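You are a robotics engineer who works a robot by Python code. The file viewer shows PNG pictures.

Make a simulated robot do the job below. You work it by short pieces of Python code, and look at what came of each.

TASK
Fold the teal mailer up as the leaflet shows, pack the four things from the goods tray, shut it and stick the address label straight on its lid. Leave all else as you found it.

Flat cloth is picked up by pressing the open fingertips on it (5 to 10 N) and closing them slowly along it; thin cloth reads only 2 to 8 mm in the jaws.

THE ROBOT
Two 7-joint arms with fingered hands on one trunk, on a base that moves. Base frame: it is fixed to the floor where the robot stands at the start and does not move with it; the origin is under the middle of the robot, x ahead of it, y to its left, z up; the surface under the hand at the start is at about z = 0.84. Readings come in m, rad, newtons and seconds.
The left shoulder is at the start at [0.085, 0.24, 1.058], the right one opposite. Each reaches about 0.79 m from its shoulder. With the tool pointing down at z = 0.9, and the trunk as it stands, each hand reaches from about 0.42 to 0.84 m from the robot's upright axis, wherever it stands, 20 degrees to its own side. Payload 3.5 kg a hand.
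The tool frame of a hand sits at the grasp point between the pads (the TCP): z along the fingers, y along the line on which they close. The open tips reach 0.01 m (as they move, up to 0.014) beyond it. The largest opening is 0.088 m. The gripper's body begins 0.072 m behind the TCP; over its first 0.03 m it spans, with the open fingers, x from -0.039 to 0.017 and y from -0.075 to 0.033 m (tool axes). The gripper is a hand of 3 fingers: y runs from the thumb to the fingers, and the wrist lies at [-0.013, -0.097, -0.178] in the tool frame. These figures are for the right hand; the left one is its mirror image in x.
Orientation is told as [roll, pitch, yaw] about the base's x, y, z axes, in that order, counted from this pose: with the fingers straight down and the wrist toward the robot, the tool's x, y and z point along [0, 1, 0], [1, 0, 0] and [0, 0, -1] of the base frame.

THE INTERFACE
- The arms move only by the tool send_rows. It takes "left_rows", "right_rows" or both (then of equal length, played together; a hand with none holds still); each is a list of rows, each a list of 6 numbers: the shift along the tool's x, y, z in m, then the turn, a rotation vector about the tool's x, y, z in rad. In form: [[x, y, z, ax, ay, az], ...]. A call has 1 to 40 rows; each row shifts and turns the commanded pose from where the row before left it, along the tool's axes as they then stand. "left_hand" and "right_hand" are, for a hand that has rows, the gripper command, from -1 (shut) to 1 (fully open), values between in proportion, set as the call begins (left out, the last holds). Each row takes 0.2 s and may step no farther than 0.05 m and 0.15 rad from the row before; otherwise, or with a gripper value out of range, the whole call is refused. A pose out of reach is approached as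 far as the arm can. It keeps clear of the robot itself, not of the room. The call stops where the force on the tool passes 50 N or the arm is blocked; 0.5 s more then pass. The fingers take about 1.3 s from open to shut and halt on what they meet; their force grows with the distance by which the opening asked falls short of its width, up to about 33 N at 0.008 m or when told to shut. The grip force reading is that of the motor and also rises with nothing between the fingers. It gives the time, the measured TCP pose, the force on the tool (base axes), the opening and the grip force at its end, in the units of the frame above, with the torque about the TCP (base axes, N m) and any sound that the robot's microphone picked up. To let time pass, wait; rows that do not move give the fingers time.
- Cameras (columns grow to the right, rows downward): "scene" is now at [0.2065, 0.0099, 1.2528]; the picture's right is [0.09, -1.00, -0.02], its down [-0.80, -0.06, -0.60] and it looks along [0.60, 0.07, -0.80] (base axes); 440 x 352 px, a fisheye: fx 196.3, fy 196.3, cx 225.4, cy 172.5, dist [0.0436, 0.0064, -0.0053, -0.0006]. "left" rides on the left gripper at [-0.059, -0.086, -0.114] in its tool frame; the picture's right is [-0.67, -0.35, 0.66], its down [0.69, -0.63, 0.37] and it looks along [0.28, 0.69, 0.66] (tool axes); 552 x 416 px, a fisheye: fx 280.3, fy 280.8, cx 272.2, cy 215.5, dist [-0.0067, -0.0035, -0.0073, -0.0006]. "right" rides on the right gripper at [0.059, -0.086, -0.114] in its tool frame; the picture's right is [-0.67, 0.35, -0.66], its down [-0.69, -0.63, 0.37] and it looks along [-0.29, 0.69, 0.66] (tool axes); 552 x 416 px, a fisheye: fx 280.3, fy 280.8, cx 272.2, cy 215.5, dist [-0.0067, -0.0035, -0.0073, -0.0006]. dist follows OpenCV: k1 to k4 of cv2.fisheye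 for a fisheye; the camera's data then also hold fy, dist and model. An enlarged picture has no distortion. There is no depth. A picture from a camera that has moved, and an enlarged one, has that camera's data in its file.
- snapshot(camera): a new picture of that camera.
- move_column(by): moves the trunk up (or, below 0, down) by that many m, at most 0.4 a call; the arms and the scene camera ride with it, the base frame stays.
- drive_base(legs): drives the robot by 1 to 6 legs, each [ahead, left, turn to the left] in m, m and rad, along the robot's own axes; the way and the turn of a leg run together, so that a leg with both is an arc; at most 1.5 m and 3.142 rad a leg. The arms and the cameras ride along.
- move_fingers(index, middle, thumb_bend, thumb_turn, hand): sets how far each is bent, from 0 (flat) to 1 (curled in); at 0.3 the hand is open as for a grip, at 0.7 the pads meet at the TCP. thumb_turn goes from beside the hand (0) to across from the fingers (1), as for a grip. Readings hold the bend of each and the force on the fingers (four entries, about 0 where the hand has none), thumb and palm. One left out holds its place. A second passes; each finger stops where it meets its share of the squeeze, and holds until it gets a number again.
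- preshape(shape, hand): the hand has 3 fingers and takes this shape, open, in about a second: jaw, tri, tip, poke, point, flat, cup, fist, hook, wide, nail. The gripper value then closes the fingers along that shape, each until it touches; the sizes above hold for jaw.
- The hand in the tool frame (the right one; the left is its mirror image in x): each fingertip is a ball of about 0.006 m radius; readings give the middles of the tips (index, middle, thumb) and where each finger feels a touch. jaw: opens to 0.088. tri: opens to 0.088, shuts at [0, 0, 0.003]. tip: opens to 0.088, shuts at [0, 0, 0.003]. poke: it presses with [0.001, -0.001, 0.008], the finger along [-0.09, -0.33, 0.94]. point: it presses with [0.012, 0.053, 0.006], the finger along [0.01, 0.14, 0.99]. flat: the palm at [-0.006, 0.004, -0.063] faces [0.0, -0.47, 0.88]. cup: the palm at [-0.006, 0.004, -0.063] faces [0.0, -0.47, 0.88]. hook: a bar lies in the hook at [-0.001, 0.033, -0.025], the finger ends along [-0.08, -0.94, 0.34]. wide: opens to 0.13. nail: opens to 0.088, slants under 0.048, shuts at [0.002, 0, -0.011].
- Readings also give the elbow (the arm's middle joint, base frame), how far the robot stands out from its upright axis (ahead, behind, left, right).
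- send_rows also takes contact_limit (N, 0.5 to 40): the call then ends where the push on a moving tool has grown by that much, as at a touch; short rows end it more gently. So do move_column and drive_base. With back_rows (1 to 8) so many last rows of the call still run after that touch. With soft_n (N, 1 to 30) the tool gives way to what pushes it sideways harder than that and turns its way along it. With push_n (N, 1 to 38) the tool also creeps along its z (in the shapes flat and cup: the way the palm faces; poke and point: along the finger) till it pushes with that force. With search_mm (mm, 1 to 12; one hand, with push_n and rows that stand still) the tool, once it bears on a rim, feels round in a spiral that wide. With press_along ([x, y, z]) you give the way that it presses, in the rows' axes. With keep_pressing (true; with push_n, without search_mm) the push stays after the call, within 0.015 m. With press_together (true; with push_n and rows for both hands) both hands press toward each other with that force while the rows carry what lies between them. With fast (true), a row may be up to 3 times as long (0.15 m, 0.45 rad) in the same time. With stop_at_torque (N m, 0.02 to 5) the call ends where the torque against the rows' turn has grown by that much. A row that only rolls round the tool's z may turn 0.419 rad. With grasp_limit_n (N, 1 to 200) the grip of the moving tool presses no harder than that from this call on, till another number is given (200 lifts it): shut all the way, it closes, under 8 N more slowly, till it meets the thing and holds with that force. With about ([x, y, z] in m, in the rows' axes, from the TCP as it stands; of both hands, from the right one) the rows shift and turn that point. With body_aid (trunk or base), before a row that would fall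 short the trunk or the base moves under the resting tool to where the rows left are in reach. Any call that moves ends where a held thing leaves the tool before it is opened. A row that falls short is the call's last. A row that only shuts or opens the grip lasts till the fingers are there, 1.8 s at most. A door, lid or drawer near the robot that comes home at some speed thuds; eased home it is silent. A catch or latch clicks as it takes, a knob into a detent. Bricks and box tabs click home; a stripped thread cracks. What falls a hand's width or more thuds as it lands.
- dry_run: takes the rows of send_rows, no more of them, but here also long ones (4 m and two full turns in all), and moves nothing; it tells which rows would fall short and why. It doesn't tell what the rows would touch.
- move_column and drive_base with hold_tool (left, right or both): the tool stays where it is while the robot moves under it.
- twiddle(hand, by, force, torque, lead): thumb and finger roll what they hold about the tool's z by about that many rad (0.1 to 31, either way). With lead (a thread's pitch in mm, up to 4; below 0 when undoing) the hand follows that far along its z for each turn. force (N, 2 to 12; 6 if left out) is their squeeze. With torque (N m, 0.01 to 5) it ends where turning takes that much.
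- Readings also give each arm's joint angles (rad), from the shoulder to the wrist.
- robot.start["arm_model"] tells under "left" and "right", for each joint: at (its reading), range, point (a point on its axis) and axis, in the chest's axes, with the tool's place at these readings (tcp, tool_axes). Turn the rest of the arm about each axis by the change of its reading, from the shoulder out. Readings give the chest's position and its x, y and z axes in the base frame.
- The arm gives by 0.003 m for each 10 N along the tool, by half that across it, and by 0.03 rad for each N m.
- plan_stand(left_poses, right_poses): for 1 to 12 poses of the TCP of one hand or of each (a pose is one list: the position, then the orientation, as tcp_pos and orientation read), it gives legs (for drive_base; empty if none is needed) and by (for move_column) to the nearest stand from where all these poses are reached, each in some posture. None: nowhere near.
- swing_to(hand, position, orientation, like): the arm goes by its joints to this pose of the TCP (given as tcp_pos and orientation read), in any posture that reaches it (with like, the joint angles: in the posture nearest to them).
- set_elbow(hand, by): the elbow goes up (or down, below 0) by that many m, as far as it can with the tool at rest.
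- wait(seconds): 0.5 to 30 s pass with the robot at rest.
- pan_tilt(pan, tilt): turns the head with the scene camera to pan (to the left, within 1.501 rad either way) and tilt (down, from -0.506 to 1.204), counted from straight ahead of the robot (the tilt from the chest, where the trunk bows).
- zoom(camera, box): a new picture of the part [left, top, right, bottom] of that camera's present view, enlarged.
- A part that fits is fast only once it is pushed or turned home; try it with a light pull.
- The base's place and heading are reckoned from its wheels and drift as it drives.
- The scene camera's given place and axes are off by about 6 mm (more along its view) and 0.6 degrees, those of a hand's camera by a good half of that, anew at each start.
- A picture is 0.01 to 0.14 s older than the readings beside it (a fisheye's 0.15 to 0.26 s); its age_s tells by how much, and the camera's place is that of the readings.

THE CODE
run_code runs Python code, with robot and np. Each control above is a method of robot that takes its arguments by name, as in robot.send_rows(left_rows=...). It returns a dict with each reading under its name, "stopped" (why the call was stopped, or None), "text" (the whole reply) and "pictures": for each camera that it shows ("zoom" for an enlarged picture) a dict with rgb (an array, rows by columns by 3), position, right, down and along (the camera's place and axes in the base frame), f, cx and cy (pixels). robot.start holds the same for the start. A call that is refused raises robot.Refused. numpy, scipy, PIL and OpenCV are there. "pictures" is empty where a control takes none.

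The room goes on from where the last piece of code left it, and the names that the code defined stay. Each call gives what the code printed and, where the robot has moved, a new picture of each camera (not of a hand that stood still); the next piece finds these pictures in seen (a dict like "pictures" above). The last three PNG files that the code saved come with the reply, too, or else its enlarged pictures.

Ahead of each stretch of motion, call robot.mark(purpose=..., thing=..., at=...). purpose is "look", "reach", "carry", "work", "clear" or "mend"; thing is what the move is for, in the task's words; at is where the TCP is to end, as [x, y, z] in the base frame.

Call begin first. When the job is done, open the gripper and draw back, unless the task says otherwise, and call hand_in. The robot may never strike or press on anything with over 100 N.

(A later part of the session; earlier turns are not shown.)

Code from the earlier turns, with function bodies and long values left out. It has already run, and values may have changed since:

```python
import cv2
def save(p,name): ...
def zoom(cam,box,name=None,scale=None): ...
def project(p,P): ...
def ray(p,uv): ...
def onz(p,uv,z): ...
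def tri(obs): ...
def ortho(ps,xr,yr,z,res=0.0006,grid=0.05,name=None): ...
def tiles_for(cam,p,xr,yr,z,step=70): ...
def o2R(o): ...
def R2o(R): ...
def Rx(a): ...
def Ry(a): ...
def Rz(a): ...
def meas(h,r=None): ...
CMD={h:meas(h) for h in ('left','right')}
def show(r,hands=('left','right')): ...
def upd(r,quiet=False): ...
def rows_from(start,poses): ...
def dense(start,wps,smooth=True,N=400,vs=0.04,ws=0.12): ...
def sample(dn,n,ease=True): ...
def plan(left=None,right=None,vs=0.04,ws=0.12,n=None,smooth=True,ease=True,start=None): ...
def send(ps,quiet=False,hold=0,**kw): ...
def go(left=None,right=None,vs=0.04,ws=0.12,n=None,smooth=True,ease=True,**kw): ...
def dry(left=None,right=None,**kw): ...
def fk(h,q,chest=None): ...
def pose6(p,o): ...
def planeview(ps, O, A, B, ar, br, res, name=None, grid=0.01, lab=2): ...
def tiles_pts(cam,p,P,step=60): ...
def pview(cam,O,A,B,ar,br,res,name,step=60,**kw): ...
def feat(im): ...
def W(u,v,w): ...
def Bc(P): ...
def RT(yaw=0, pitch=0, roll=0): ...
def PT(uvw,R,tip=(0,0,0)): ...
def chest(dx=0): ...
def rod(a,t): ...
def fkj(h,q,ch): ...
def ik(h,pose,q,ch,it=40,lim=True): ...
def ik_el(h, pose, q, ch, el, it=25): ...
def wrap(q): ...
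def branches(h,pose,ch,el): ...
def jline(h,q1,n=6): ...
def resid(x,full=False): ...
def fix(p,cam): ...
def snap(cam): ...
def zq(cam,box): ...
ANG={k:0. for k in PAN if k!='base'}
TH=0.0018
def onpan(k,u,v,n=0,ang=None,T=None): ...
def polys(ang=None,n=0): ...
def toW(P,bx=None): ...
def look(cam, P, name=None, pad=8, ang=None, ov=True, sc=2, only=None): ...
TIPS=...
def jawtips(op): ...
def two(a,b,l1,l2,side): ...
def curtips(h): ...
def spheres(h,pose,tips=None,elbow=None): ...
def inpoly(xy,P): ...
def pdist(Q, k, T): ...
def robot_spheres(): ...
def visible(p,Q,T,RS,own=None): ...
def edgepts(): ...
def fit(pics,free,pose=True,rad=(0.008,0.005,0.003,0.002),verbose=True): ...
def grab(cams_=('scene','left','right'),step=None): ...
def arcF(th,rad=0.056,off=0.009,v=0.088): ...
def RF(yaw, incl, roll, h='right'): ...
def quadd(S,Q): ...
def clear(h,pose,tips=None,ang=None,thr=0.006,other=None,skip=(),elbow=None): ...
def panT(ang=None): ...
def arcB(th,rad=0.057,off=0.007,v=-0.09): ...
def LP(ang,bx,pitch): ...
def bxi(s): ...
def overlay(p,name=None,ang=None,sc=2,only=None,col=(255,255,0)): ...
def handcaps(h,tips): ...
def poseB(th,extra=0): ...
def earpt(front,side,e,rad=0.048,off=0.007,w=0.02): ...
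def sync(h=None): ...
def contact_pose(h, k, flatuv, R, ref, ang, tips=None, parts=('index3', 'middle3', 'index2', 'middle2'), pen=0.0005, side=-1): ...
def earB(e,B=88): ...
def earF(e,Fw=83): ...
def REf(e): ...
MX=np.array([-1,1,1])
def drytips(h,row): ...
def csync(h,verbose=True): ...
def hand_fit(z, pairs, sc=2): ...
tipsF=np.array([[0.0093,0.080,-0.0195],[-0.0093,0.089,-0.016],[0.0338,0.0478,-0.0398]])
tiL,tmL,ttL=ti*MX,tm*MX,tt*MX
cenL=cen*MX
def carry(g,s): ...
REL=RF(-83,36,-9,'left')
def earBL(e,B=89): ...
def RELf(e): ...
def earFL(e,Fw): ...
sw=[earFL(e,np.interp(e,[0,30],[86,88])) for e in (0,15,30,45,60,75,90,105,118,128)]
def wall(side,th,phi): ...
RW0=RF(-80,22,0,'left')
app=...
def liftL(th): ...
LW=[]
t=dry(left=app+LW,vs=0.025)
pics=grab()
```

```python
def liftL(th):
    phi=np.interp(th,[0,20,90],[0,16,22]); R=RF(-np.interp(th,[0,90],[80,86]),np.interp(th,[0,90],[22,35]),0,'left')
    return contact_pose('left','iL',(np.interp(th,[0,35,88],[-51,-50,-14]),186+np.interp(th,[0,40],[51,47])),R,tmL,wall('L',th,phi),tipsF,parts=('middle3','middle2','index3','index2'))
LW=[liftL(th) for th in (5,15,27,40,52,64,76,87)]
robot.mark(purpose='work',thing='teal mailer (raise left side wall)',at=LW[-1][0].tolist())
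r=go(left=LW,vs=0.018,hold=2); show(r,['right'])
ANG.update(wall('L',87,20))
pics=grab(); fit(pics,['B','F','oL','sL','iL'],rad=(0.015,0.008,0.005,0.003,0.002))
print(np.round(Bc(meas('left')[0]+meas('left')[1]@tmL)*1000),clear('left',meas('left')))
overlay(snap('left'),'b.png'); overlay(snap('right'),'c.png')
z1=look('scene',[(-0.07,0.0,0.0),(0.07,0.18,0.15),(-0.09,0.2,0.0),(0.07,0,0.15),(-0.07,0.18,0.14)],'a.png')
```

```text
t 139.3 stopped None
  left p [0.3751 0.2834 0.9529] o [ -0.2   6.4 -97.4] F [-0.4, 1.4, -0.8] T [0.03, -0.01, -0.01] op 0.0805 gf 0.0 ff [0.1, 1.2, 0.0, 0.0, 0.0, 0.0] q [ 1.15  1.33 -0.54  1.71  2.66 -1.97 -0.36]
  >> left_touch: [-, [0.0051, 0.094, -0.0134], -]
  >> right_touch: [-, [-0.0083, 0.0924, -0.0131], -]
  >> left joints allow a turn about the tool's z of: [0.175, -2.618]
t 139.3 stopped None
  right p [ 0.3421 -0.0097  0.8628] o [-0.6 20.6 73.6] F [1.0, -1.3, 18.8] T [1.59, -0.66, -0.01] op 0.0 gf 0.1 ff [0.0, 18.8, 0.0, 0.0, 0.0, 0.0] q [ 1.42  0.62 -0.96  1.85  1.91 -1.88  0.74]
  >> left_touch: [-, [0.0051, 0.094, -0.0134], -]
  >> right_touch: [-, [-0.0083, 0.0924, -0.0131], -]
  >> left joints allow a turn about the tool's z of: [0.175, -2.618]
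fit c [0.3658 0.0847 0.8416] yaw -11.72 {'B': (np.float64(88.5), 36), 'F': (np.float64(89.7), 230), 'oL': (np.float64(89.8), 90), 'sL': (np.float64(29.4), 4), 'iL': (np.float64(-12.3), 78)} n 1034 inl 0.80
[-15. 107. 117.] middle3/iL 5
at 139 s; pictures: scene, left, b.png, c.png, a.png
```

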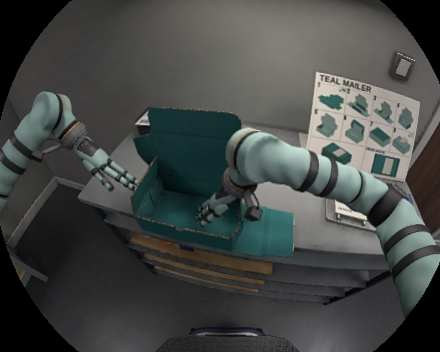

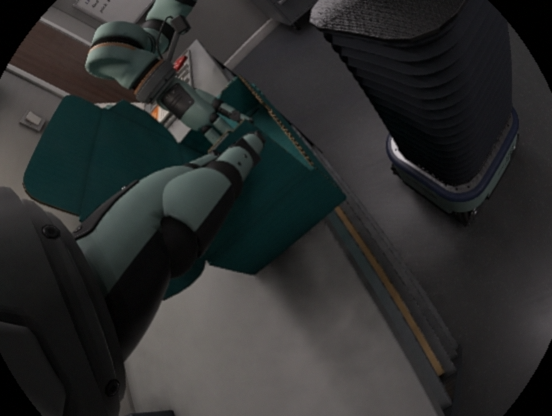

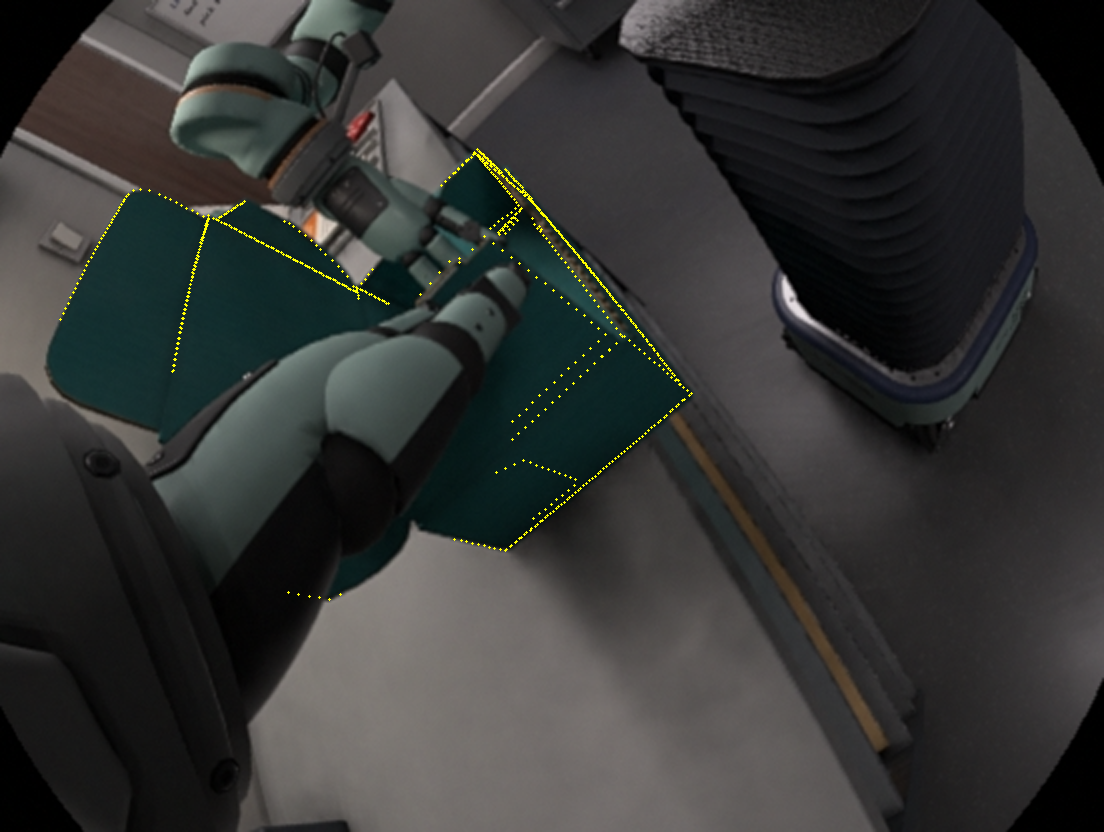

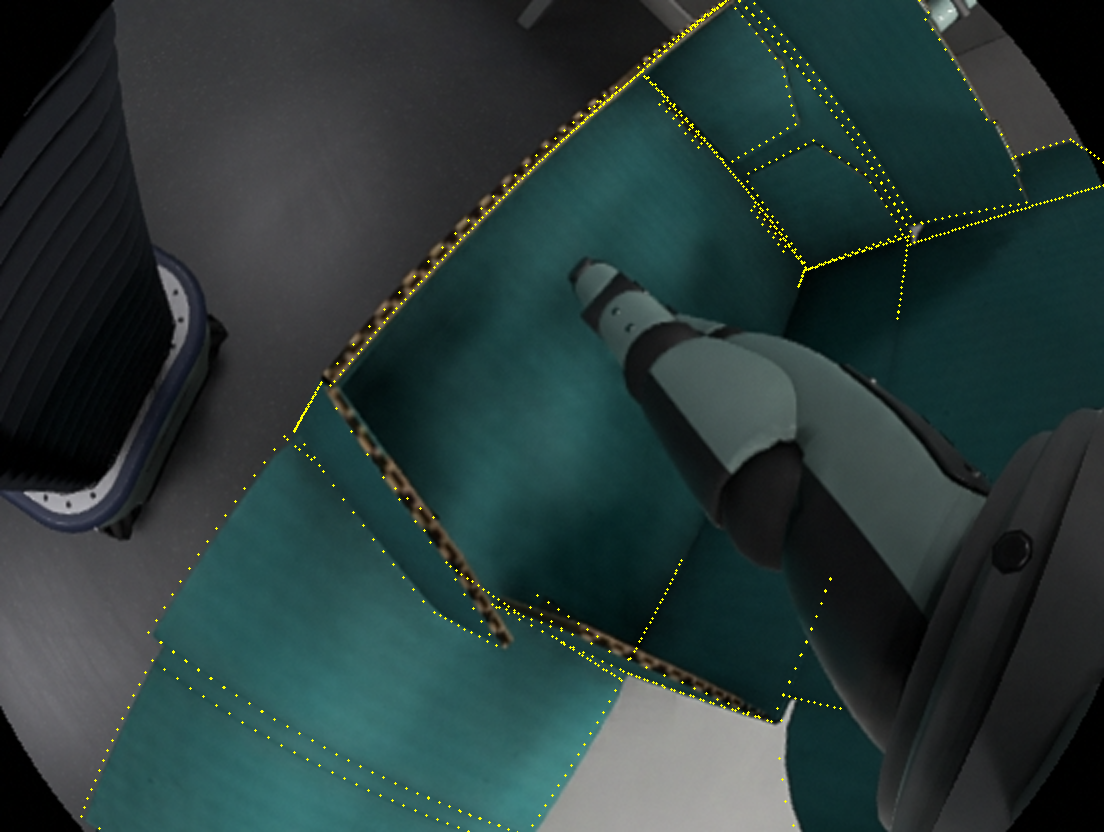

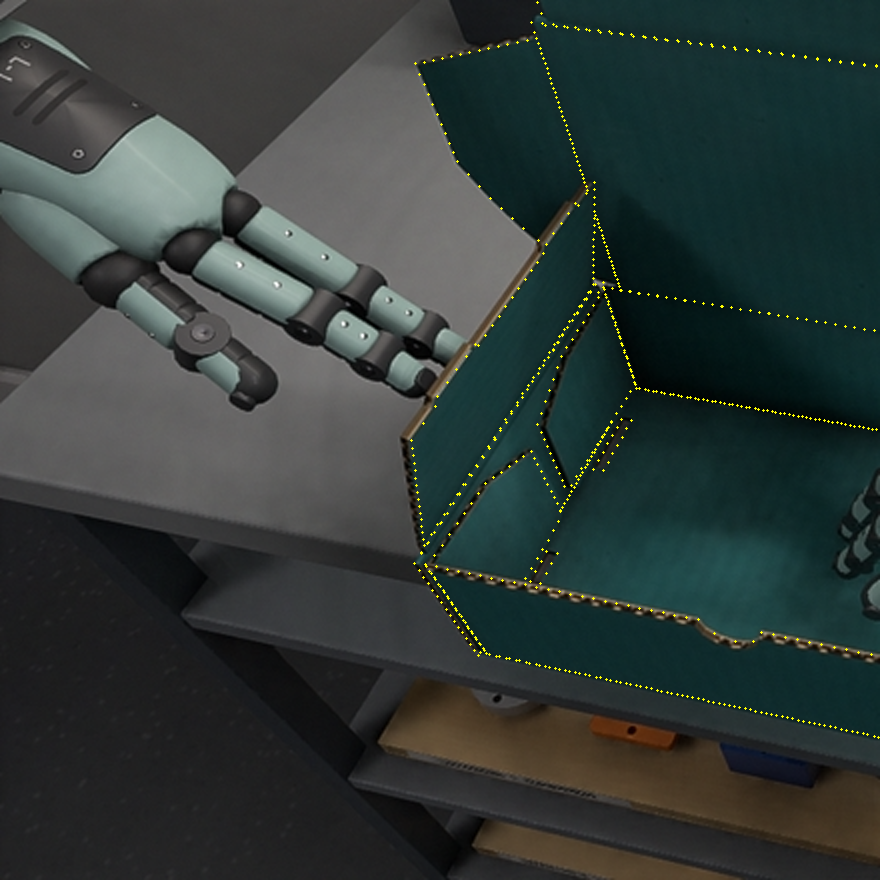

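```python
robot.mark(purpose='work',thing='teal mailer (roll left side wall)',at=W(-0.014,0.11,0.035).tolist())
r=upd(robot.preshape(shape='jaw',hand='left')); csync('left')
print(r['left_fingertips'])
ANG.update(wall('L',70,6))
pics=grab(); fit(pics,['oL','iL','eFL','eBL'],rad=(0.015,0.008,0.005,0.003,0.002))
print(np.round(Bc(meas('left')[0]+meas('left')[1]@np.array(r['left_fingertips'][1]))*1000),clear('left',meas('left')))
z1=look('scene',[(-0.07,0.0,0.0),(0.07,0.18,0.15),(-0.09,0.2,0.0),(0.07,0,0.15),(-0.07,0.25,0.14)],'a.png')
```

```text
t 140.2 stopped None
  left p [0.375  0.2831 0.953 ] o [ -0.2   6.4 -97.4] F [0.2, 1.2, 0.1] T [-0.03, 0.0, 0.04] op 0.0836 gf 0.1 ff [0.1, 0.3, 0.0, 0.0, 0.1, 0.0] q [ 1.15  1.33 -0.54  1.71  2.66 -1.97 -0.36]
  right p [ 0.3421 -0.0098  0.8629] o [-0.6 20.6 73.7] F [-0.1, -0.3, 19.0] T [1.6, -0.65, -0.04] op 0.0 gf 0.0 ff [0.0, 18.9, 0.0, 0.0, 0.0, 0.0] q [ 1.42  0.62 -0.96  1.85  1.91 -1.88  0.74]
  >> left_touch: [-, [0.0089, 0.0598, -0.0282], -]
  >> right_touch: [-, [-0.0082, 0.0912, -0.0144], -]
left cmd shift [ 0.0002 -0.0001 -0.0001] rot [0.     0.0002 0.0004] vs measured [0.0012 0.0005 0.0004]
[[-0.0068, 0.051, 0.0016], [0.0087, 0.0503, 0.0041], [-0.0073, -0.044, 0.0031]]
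fit c [0.3657 0.0847 0.8416] yaw -11.68 {'oL': (np.float64(83.8), 57), 'iL': (np.float64(2.2), 86), 'eFL': (np.float64(92.0), 63), 'eBL': (np.float64(90.7), 83)} n 1016 inl 0.84
[-19. 147. 102.]
at 140 s; pictures: scene, left, a.png
```

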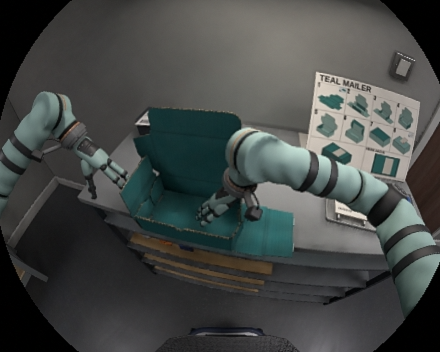

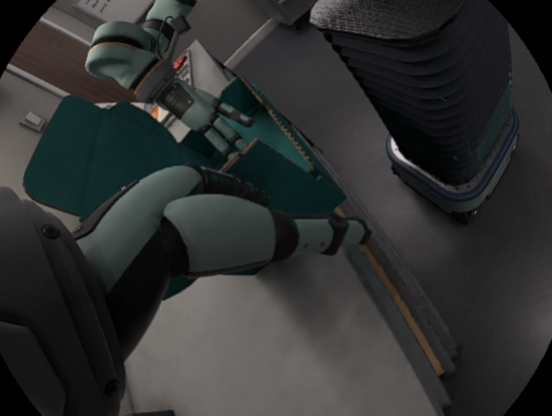

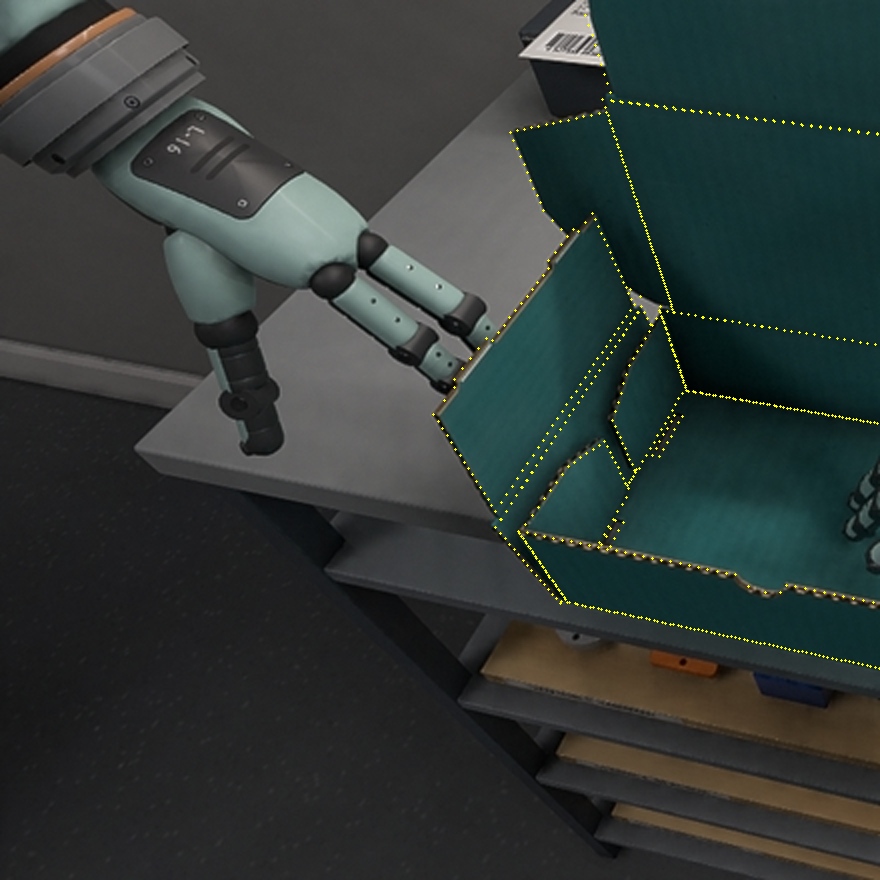

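```python
def rollpose(side,phi,op,rho,pitch=None,u=-0.014,th=90,gap=0.0008):
    h='left' if side=='L' else 'right'; sg=1 if side=='L' else -1
    tips=np.array(jawtips(op)); S=MX if h=='left' else np.ones(3); ref=(tips[0]+tips[1])/2*S; a=wall(side,th,phi)
    def mk(p): return contact_pose(h,'i'+side,(u*1000,sg*(186+rho)),RT(-sg*90,p),ref,a,tips,parts=('index3','middle3','index2','middle2','index1','middle1'))
    if pitch is None:
        best=None
        for p in np.arange(32,-1,-2.):
            g=mk(p); s=sg*Bc(g[0]+g[1]@(tips[2]*S))[1]-0.1138-0.0071-gap
            if best is None or abs(s)<best[0]: best=(abs(s),p)
        pitch=best[1]
    g=mk(pitch); f=Bc(g[0]+g[1]@ref); t=Bc(g[0]+g[1]@(tips[2]*S))
    print('phi',phi,'op',op,'pitch',pitch,'fingers s,w',round(sg*f[1]*1000-113.8,1),round(f[2]*1000,1),'thumb',round(sg*t[1]*1000-113.8,1),round(t[2]*1000,1),'|',clear(h,g,tips,ang=a,thr=0.004,other=spheres('right' if h=='left' else 'left',meas('right' if h=='left' else 'left'))))
    return g
ANG.update(eFL=90,eBL=90)
S1=[rollpose('L',p,0.047,43,pi_) for p,pi_ in ((15,12),(35,20),(55,25),(72,27))]+[rollpose('L',p,0.047,43) for p in (86,100)]
S2=[rollpose('L',118,0.043,43,12),rollpose('L',135,0.036,42,2)]
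S3=[rollpose('L',148,0.030,41,0),rollpose('L',160,0.021,37,0)]
S4=[rollpose('L',170,0.015,34,0),rollpose('L',180,0.008,32,0)]
t=dry(left=S1+S2+S3+S4,vs=0.015)
```

```text
phi 15 op 0.047 pitch 12 fingers s,w -5.3 114.5 thumb 52.7 102.9 | middle3/iL -1, index3/iL 0, index2/iL 3, middle2/iL 3
phi 35 op 0.047 pitch 20 fingers s,w -20.9 110.1 thumb 34.9 90.6 | middle3/iL -1, index3/iL 0
phi 55 op 0.047 pitch 25 fingers s,w -34.1 100.9 thumb 19.8 76.5 | middle3/iL -1, index3/iL 0
phi 72 op 0.047 pitch 27 fingers s,w -42.3 89.9 thumb 10.7 63.7 | middle3/iL -1, index3/iL -0, thumb2/oL 3, thumb2/sL 3
phi 86 op 0.047 pitch 24.0 fingers s,w -46.5 79.2 thumb 7.8 55.7 | middle3/iL -1, index3/iL -0, thumb2/oL 0, thumb2/eFL 4
phi 100 op 0.047 pitch 20.0 fingers s,w -48.1 68.1 thumb 7.7 48.5 | middle3/iL -1, index3/iL -1, thumb2/oL 0, thumb2/eFL 3
phi 118 op 0.043 pitch 12 fingers s,w -46.2 53.9 thumb 8.0 43.1 | middle3/iL -1, index3/iL -1, thumb2/oL 1, thumb2/eFL 3
phi 135 op 0.036 pitch 2 fingers s,w -39.8 42.5 thumb 8.5 41.3 | index3/iL -1, middle3/iL -1, thumb2/oL 1, thumb2/eFL 4
phi 148 op 0.03 pitch 0 fingers s,w -33.0 35.6 thumb 9.4 36.1 | index3/iL -1, middle3/iL -1, thumb2/oL 2
phi 160 op 0.021 pitch 0 fingers s,w -24.7 33.8 thumb 8.9 34.1 | index3/iL -1, middle3/iL -0, thumb2/oL 2
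phi 170 op 0.015 pitch 0 fingers s,w -18.3 33.5 thumb 9.4 33.7 | index3/iL -1, middle3/iL -1, thumb2/oL 2, middle2/iL 3, index2/iL 4
phi 180 op 0.008 pitch 0 fingers s,w -12.5 33.3 thumb 8.4 33.4 | index3/iL -1, middle3/iL -1, thumb2/oL 1, middle2/iL 2, index3/eFL 3, middle3/eFL 3, index2/iL 3
dry: every row is in reach
left fingertips at the last pose, as now bent (base frame): [[0.356, 0.148, 0.877], [0.371, 0.146, 0.875], [0.374, 0.241, 0.876]]
at 140 s; pictures: scene
```

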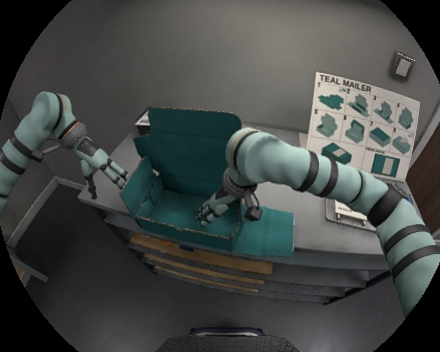

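```python
def gv(op): return float(2*op/0.088-1)
r=go(left=S1,vs=0.014,left_hand=gv(0.047),hold=1)
print(r['left_fingertips'])
ANG.update(wall('L',89,99))
pics=grab(); fit(pics,['oL','iL','eFL','eBL','F','B'],rad=(0.012,0.008,0.005,0.003,0.002))
print([np.round(Bc(meas('left')[0]+meas('left')[1]@np.array(t))*1000) for t in r['left_fingertips']],clear('left',meas('left')))
z1=look('scene',[(-0.07,0.0,0.0),(0.07,0.15,0.1),(-0.09,0.15,0.0),(0.07,0,0.1),(-0.07,0.17,0.12)],'a.png',ov=False)
overlay(snap('left'),'b.png'); overlay(snap('right'),'c.png');
```

```text
t 143.1 stopped None
  left p [0.3694 0.1829 0.9058] o [   0.1  -20.1 -101.8] F [-0.5, 0.3, 1.9] T [-0.08, -0.03, -0.02] op 0.0482 gf 0.0 ff [0.0, 1.6, 0.0, 0.1, 0.1, 0.0] q [ 0.93  1.06 -0.43  1.69  2.66 -1.7  -0.59]
  >> left_touch: [-, [0.0087, 0.0299, 0.0098], -]
  >> right_touch: [-, [-0.0092, 0.0909, -0.0143], -]
  >> left joints allow a turn about the tool's z of: [0.349, -2.793]
[[-0.0051, 0.0304, 0.0044], [0.0092, 0.03, 0.003], [0.0004, -0.0311, 0.0029]]
fit c [0.3656 0.0853 0.8416] yaw -11.52 {'oL': (np.float64(90.9), 59), 'iL': (np.float64(45.2), 123), 'eFL': (np.float64(99.2), 33), 'eBL': (np.float64(96.4), 12), 'F': (np.float64(89.7), 227), 'B': (np.float64(88.6), 28)} n 912 inl 0.75
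[array([-21.,  66.,  70.]), array([-7., 67., 72.]), array([-15., 125.,  51.])] index3/iL -2, middle3/iL -1, thumb2/oL 4
at 143 s; pictures: scene, left, a.png, b.png, c.png
```

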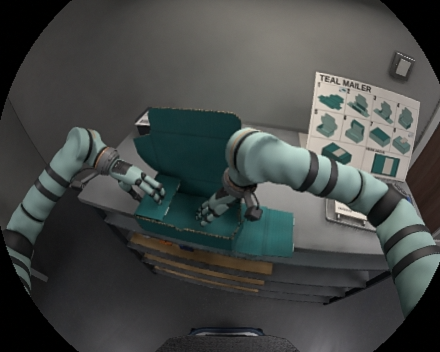

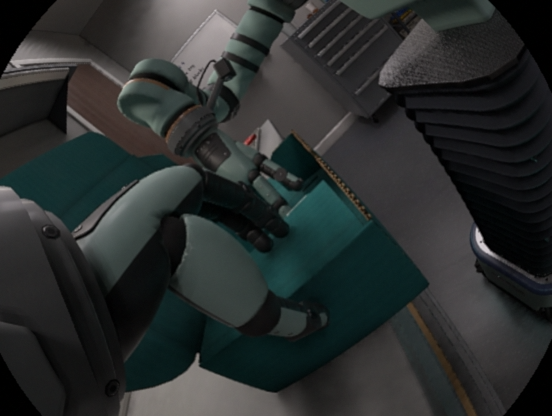

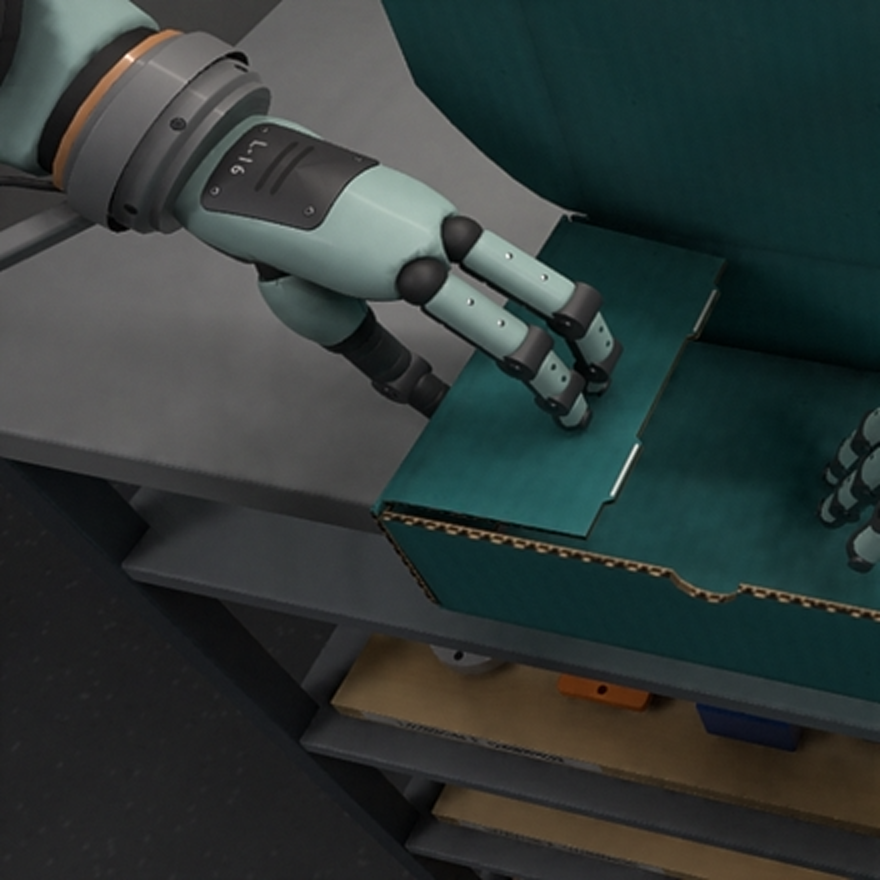

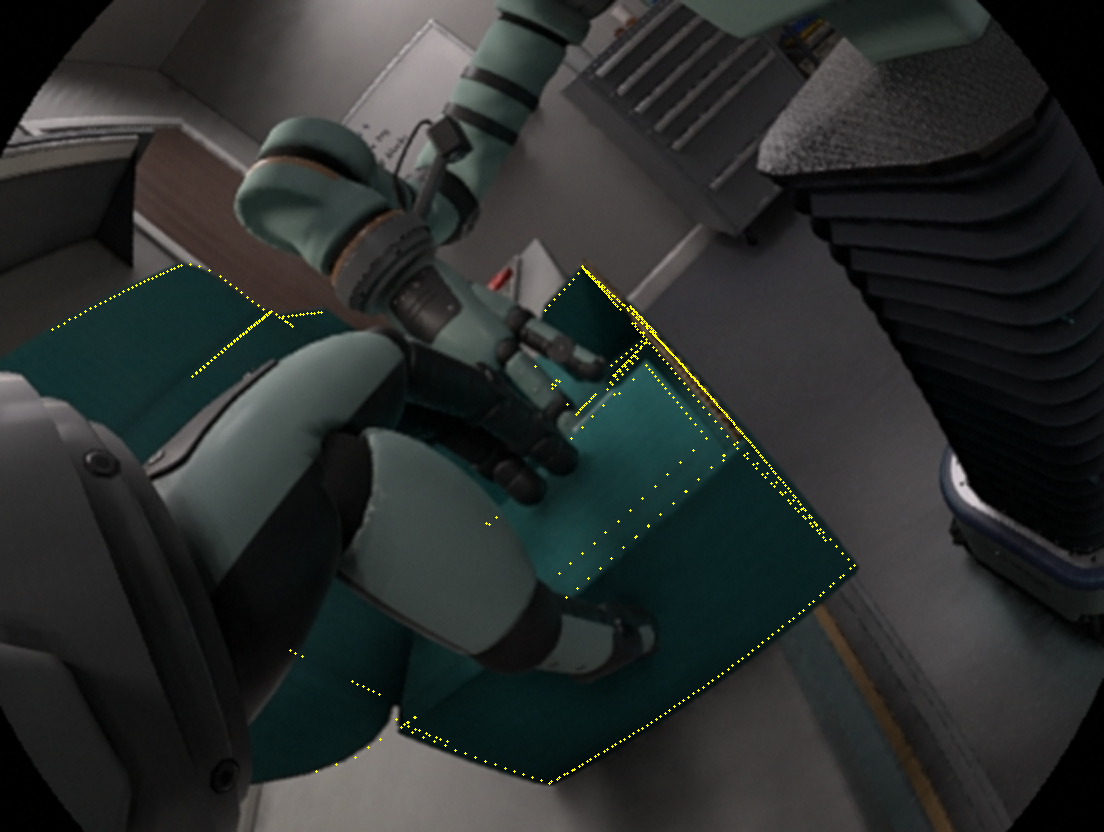

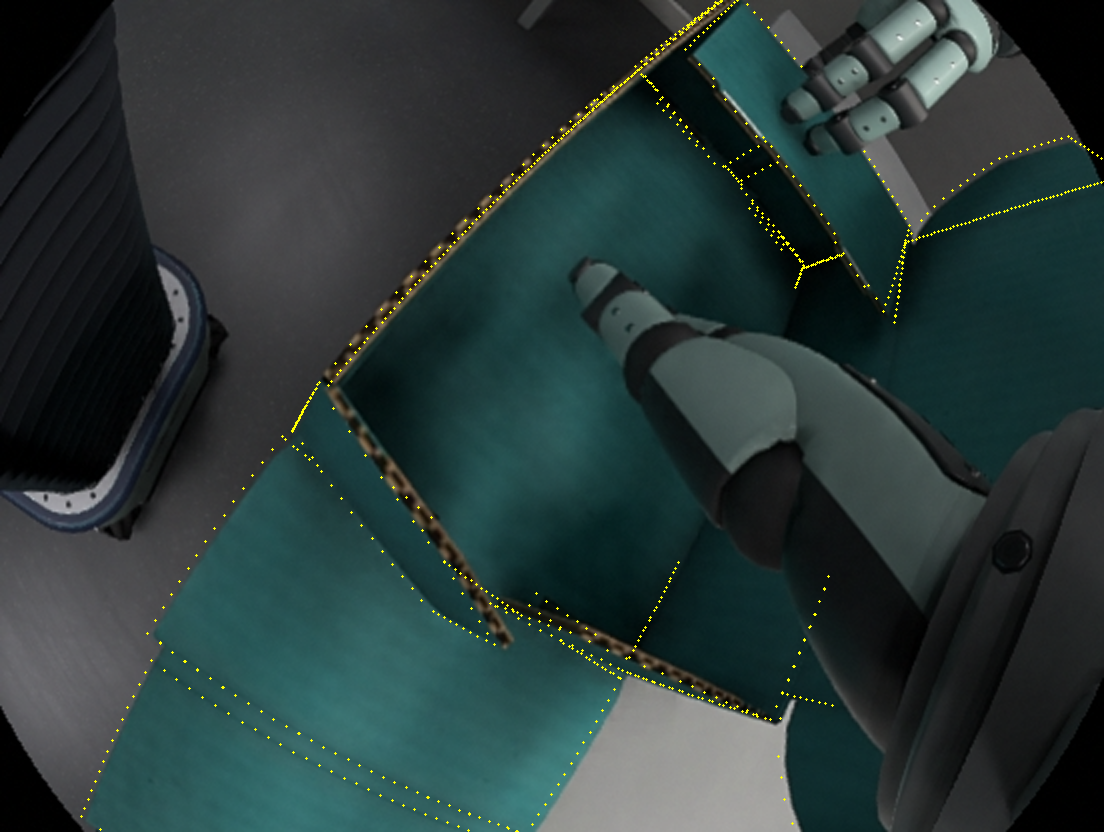

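```python
def jawtips(op):
    s=(op+0.001)/0.088; return (np.array(TIPS['jaw'])*s+np.array(TIPS['shut'])*(1-s)+np.array([[0,0,0.0018],[0,0,0.0003],[0,0,0.001]])*4*s*(1-s)).tolist()
ANG.update(eFL=91,eBL=91); csync('left')
S2=[rollpose('L',118,0.036,43,10),rollpose('L',135,0.034,42,2)]
S3=[rollpose('L',148,0.022,41,0),rollpose('L',160,0.0185,37,0)]
r=go(left=S2,n=4,left_hand=gv(0.034))
print([np.round(Bc(meas('left')[0]+meas('left')[1]@np.array(t))*1000) for t in r['left_fingertips']])
if np.linalg.norm(r['left_force'])<9:
    r=go(left=S3,n=3,left_hand=gv(0.0185),hold=1)
    print([np.round(Bc(meas('left')[0]+meas('left')[1]@np.array(t))*1000) for t in r['left_fingertips']])
    ANG.update(wall('L',90,158))
pics=grab(); fit(pics,['oL','iL','F','B'],rad=(0.012,0.008,0.005,0.003,0.002))
z1=look('scene',[(-0.07,0.0,0.0),(0.07,0.15,0.1),(-0.09,0.15,0.0),(0.07,0,0.1),(-0.07,0.17,0.12)],'a.png',ov=False)
z2=look('right',[(-0.07,0.05,0.0),(0.07,0.05,0.0),(-0.07,0.12,0.08),(0.07,0.12,0.08)],'c.png',ov=False,sc=1.6)
```

```text
left cmd shift [-0.0003 -0.0002 -0.0006] rot [ 0.0002  0.0002 -0.0009] vs measured [-0.0004 -0.0018 -0.0006]
phi 118 op 0.036 pitch 10 fingers s,w -46.4 54.5 thumb 2.2 46.5 | thumb2/oL -5, thumb2/eFL -1, index3/iL -1, middle3/iL 1
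phi 135 op 0.034 pitch 2 fingers s,w -40.3 42.9 thumb 7.1 41.8 | index3/iL -1, thumb2/oL -0, middle3/iL 1, thumb2/eFL 3
phi 148 op 0.022 pitch 0 fingers s,w -33.3 35.8 thumb 2.3 36.2 | thumb2/oL -5, thumb2/eFL -1, index3/iL -1, middle3/iL 0, thumb1/oL 4
phi 160 op 0.0185 pitch 0 fingers s,w -25.0 33.9 thumb 7.2 34.2 | index3/iL -1, thumb2/oL -0, middle3/iL -0, thumb2/eFL 3
t 144.4 stopped None
  left p [0.3696 0.1836 0.8906] o [   0.    -1.8 -101.4] F [-0.7, -0.2, 3.1] T [-0.04, 0.0, -0.01] op 0.0344 gf 5.5 ff [1.9, 1.2, 0.1, 0.0, 2.9, 0.0] q [ 1.07  1.1  -0.58  1.79  2.44 -1.74 -0.41]
  >> left_touch: [[-0.0051, 0.0186, 0.0071], [0.0109, 0.0221, 0.0099], [0.0002, -0.019, 0.0025]]
  >> right_touch: [-, [-0.0081, 0.0923, -0.0139], -]
  >> left joints allow a turn about the tool's z of: [0.698, -2.443]
  off left [0.0004 0.0001 0.0032] 0.003
[array([-20.,  75.,  47.]), array([-7., 73., 46.]), array([-16., 121.,  46.])]
t 145.8 stopped None
  left p [0.3704 0.1914 0.8817] o [   0.2   -0.1 -101.3] F [-0.5, 2.4, 1.7] T [0.04, -0.02, 0.02] op 0.0226 gf 13.6 ff [3.1, 0.6, 0.1, 0.0, 6.9, 0.0] q [ 1.06  1.1  -0.59  1.79  2.42 -1.74 -0.42]
  >> left_touch: [[-0.0054, 0.0086, 0.0035], [0.0087, 0.0107, 0.004], [0.0005, -0.0116, 0.0018]]
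  >> right_touch: [-, [-0.0087, 0.0917, -0.0137], -]
  >> left joints allow a turn about the tool's z of: [0.698, -2.443]
  off left [-0.0004  0.0005  0.0027] 0.006
[array([-22.,  92.,  38.]), array([-8., 91., 37.]), array([-17., 122.,  38.])]
fit c [0.3656 0.0854 0.8416] yaw -11.56 {'oL': (np.float64(90.5), 30), 'iL': (np.float64(73.0), 78), 'F': (np.float64(89.8), 229), 'B': (np.float64(88.3), 28)} n 817 inl 0.82
at 146 s; pictures: scene, left, a.png, c.png
```

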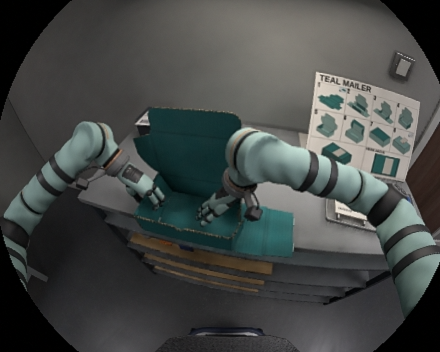

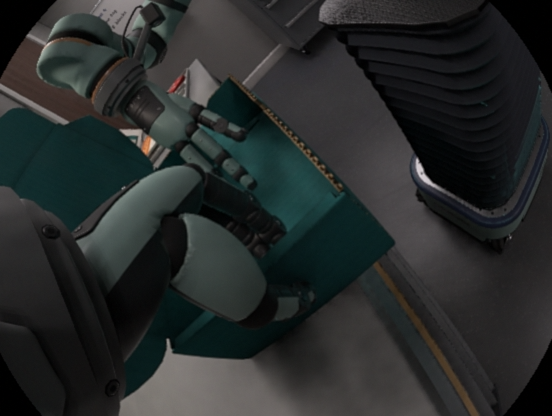

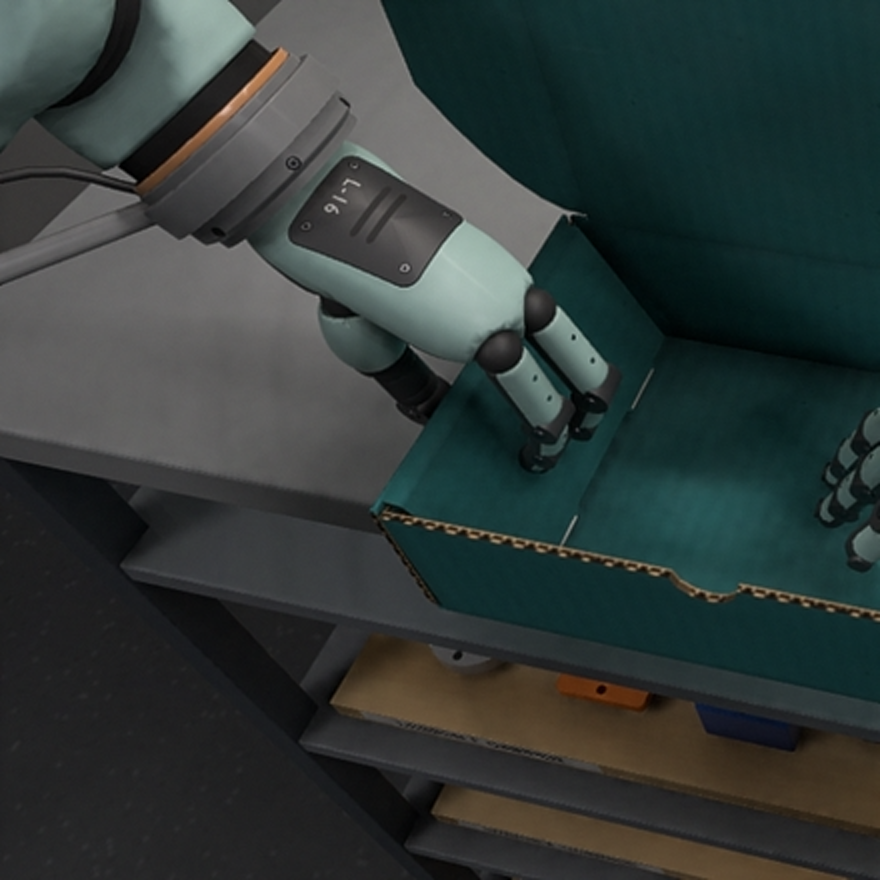

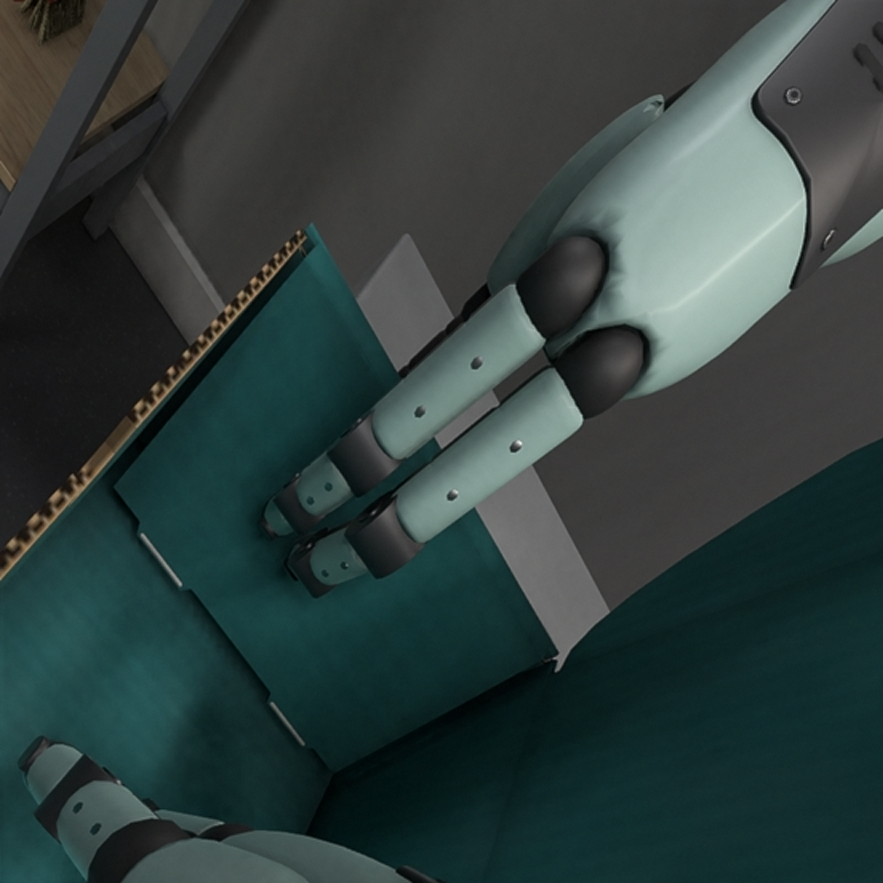

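```python
csync('left'); pl,Rl=CMD['left']; print(Bc(pl),Bc(meas('left')[0]))
g=(W(-0.014,0.1118,0.038),Rl)
r=go(left=[g],n=2,left_hand=-1,grasp_limit_n=26,hold=5)
print([np.round(Bc(meas('left')[0]+meas('left')[1]@np.array(t))*1000) for t in r['left_fingertips']]); show(r,['right'])
ANG.update(wall('L',90,178))
z1=look('scene',[(-0.07,0.0,0.0),(0.07,0.15,0.1),(-0.09,0.15,0.0),(0.07,0,0.1),(-0.07,0.17,0.12)],'a.png',ov=False)
z2=look('right',[(-0.07,0.05,0.0),(0.07,0.05,0.0),(-0.07,0.12,0.08),(0.07,0.12,0.08)],'c.png',ov=False,sc=1.6)
```

```text
left cmd shift [ 0.0002 -0.0004  0.0013] rot [ 0.0007 -0.0001  0.0003] vs measured [ 0.0006 -0.0009 -0.0014]
[-0.0157  0.1041  0.0387] [-0.0165  0.1048  0.0401]
t 147.8 stopped None
  left p [0.3737 0.1953 0.8822] o [  -0.1   -0.5 -101.5] F [-5.1, -6.5, 3.3] T [-0.17, 0.01, -0.09] op 0.0164 gf 26.1 ff [18.0, 10.6, 0.1, 0.1, 20.6, 0.1] q [ 1.06  1.1  -0.58  1.77  2.44 -1.75 -0.44]
  >> left_touch: [[-0.0041, 0.0115, 0.004], [0.012, 0.0115, 0.0066], [-0.0003, -0.0091, 0.0012]]
  >> right_touch: [-, [-0.0094, 0.0916, -0.0133], -]
  >> left joints allow a turn about the tool's z of: [0.698, -2.443]
  off left [-0.0006 -0.0024  0.0026] 0.01
[array([-19.,  96.,  38.]), array([-4., 95., 38.]), array([-14., 121.,  39.])]
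t 147.8 stopped None
  right p [ 0.3431 -0.0105  0.8621] o [-0.6 20.7 73.7] F [2.3, 3.1, 16.8] T [1.42, -0.58, -0.03] op 0.0 gf 0.0 ff [0.0, 16.3, 0.0, 0.0, 0.0, 0.1] q [ 1.42  0.62 -0.96  1.85  1.91 -1.88  0.74]
  >> left_touch: [[-0.0041, 0.0115, 0.004], [0.012, 0.0115, 0.0066], [-0.0003, -0.0091, 0.0012]]
  >> right_touch: [-, [-0.0094, 0.0916, -0.0133], -]
  >> left joints allow a turn about the tool's z of: [0.698, -2.443]
at 148 s; pictures: scene, left, a.png, c.png
```

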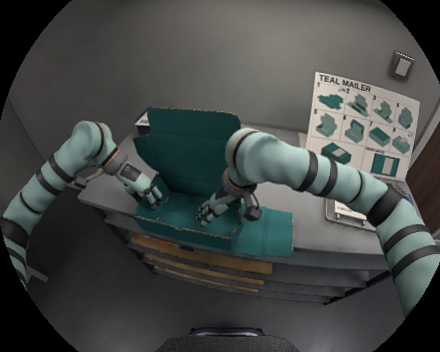

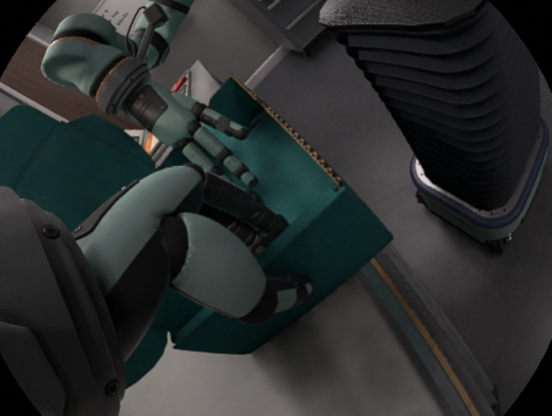

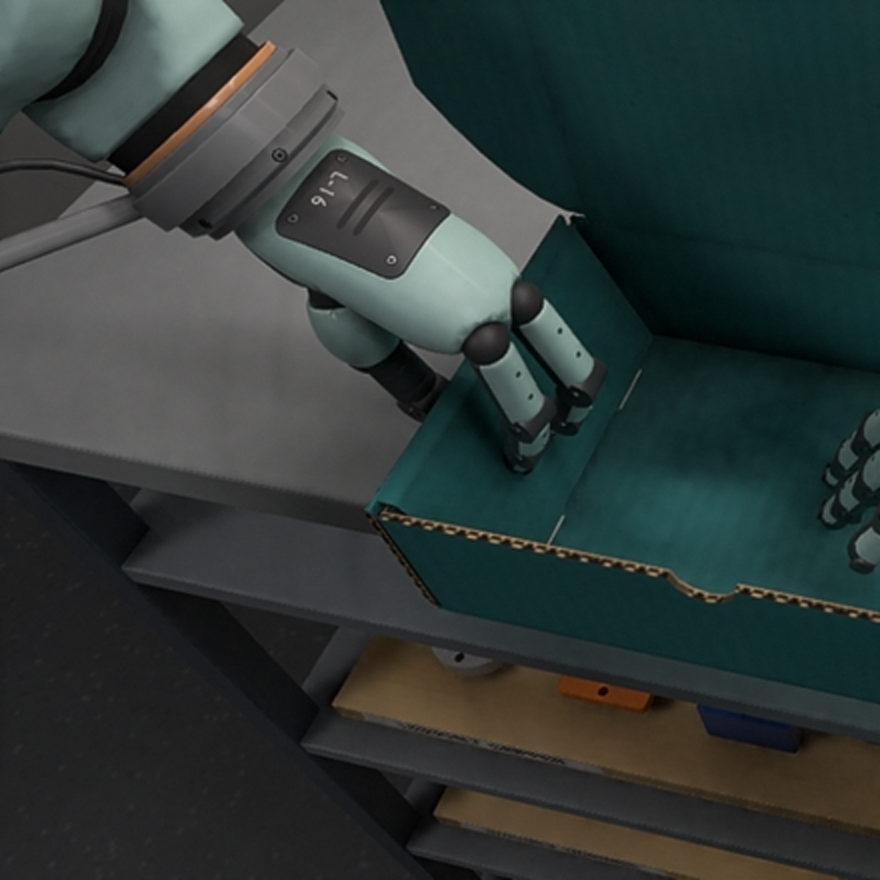

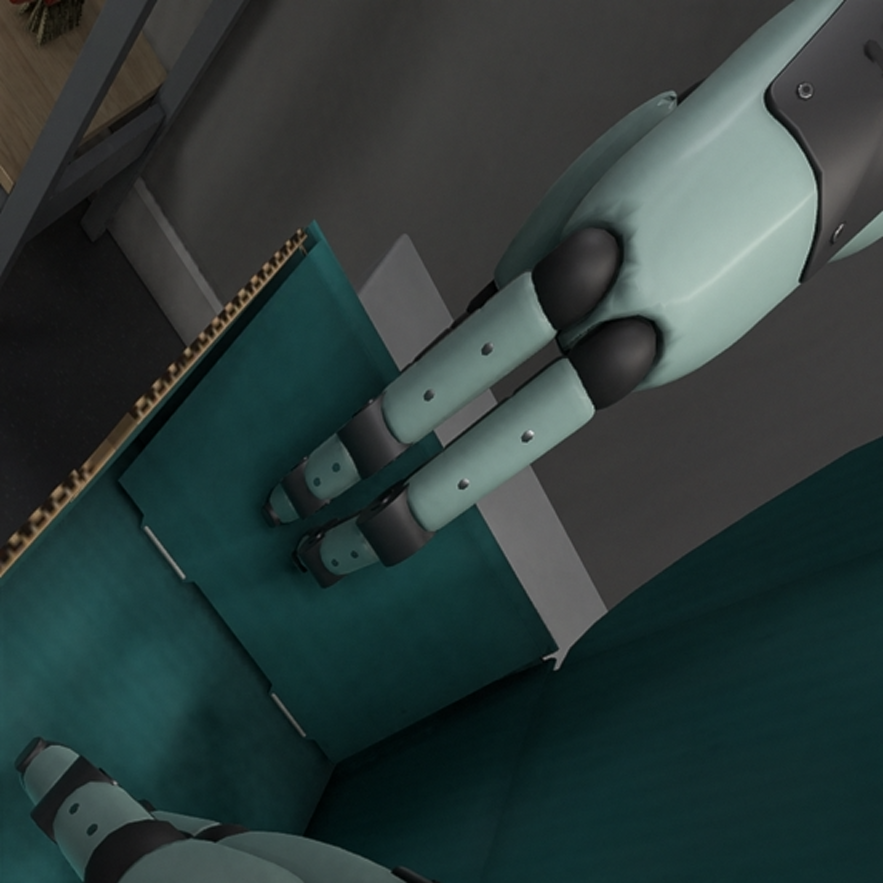

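```python
import inspect
P=[(-0.07,0.06,0),(0.07,0.06,0),(-0.07,0.125,0.075),(0.07,0.125,0.075),(-0.07,0.06,0.07),(0.07,0.125,0)]
zs=look('scene',P,'a.png',ov=False,sc=2)
zr=look('right',P,'b.png',ov=False,sc=2)
p=snap('left'); save(cv2.resize(p['rgb'],None,fx=2,fy=2,interpolation=cv2.INTER_CUBIC),'c.png')
print(zs['rgb'].shape, zr['rgb'].shape)
```

```text
(440, 440, 3) (552, 552, 3)
at 148 s; pictures: a.png, b.png, c.png
```

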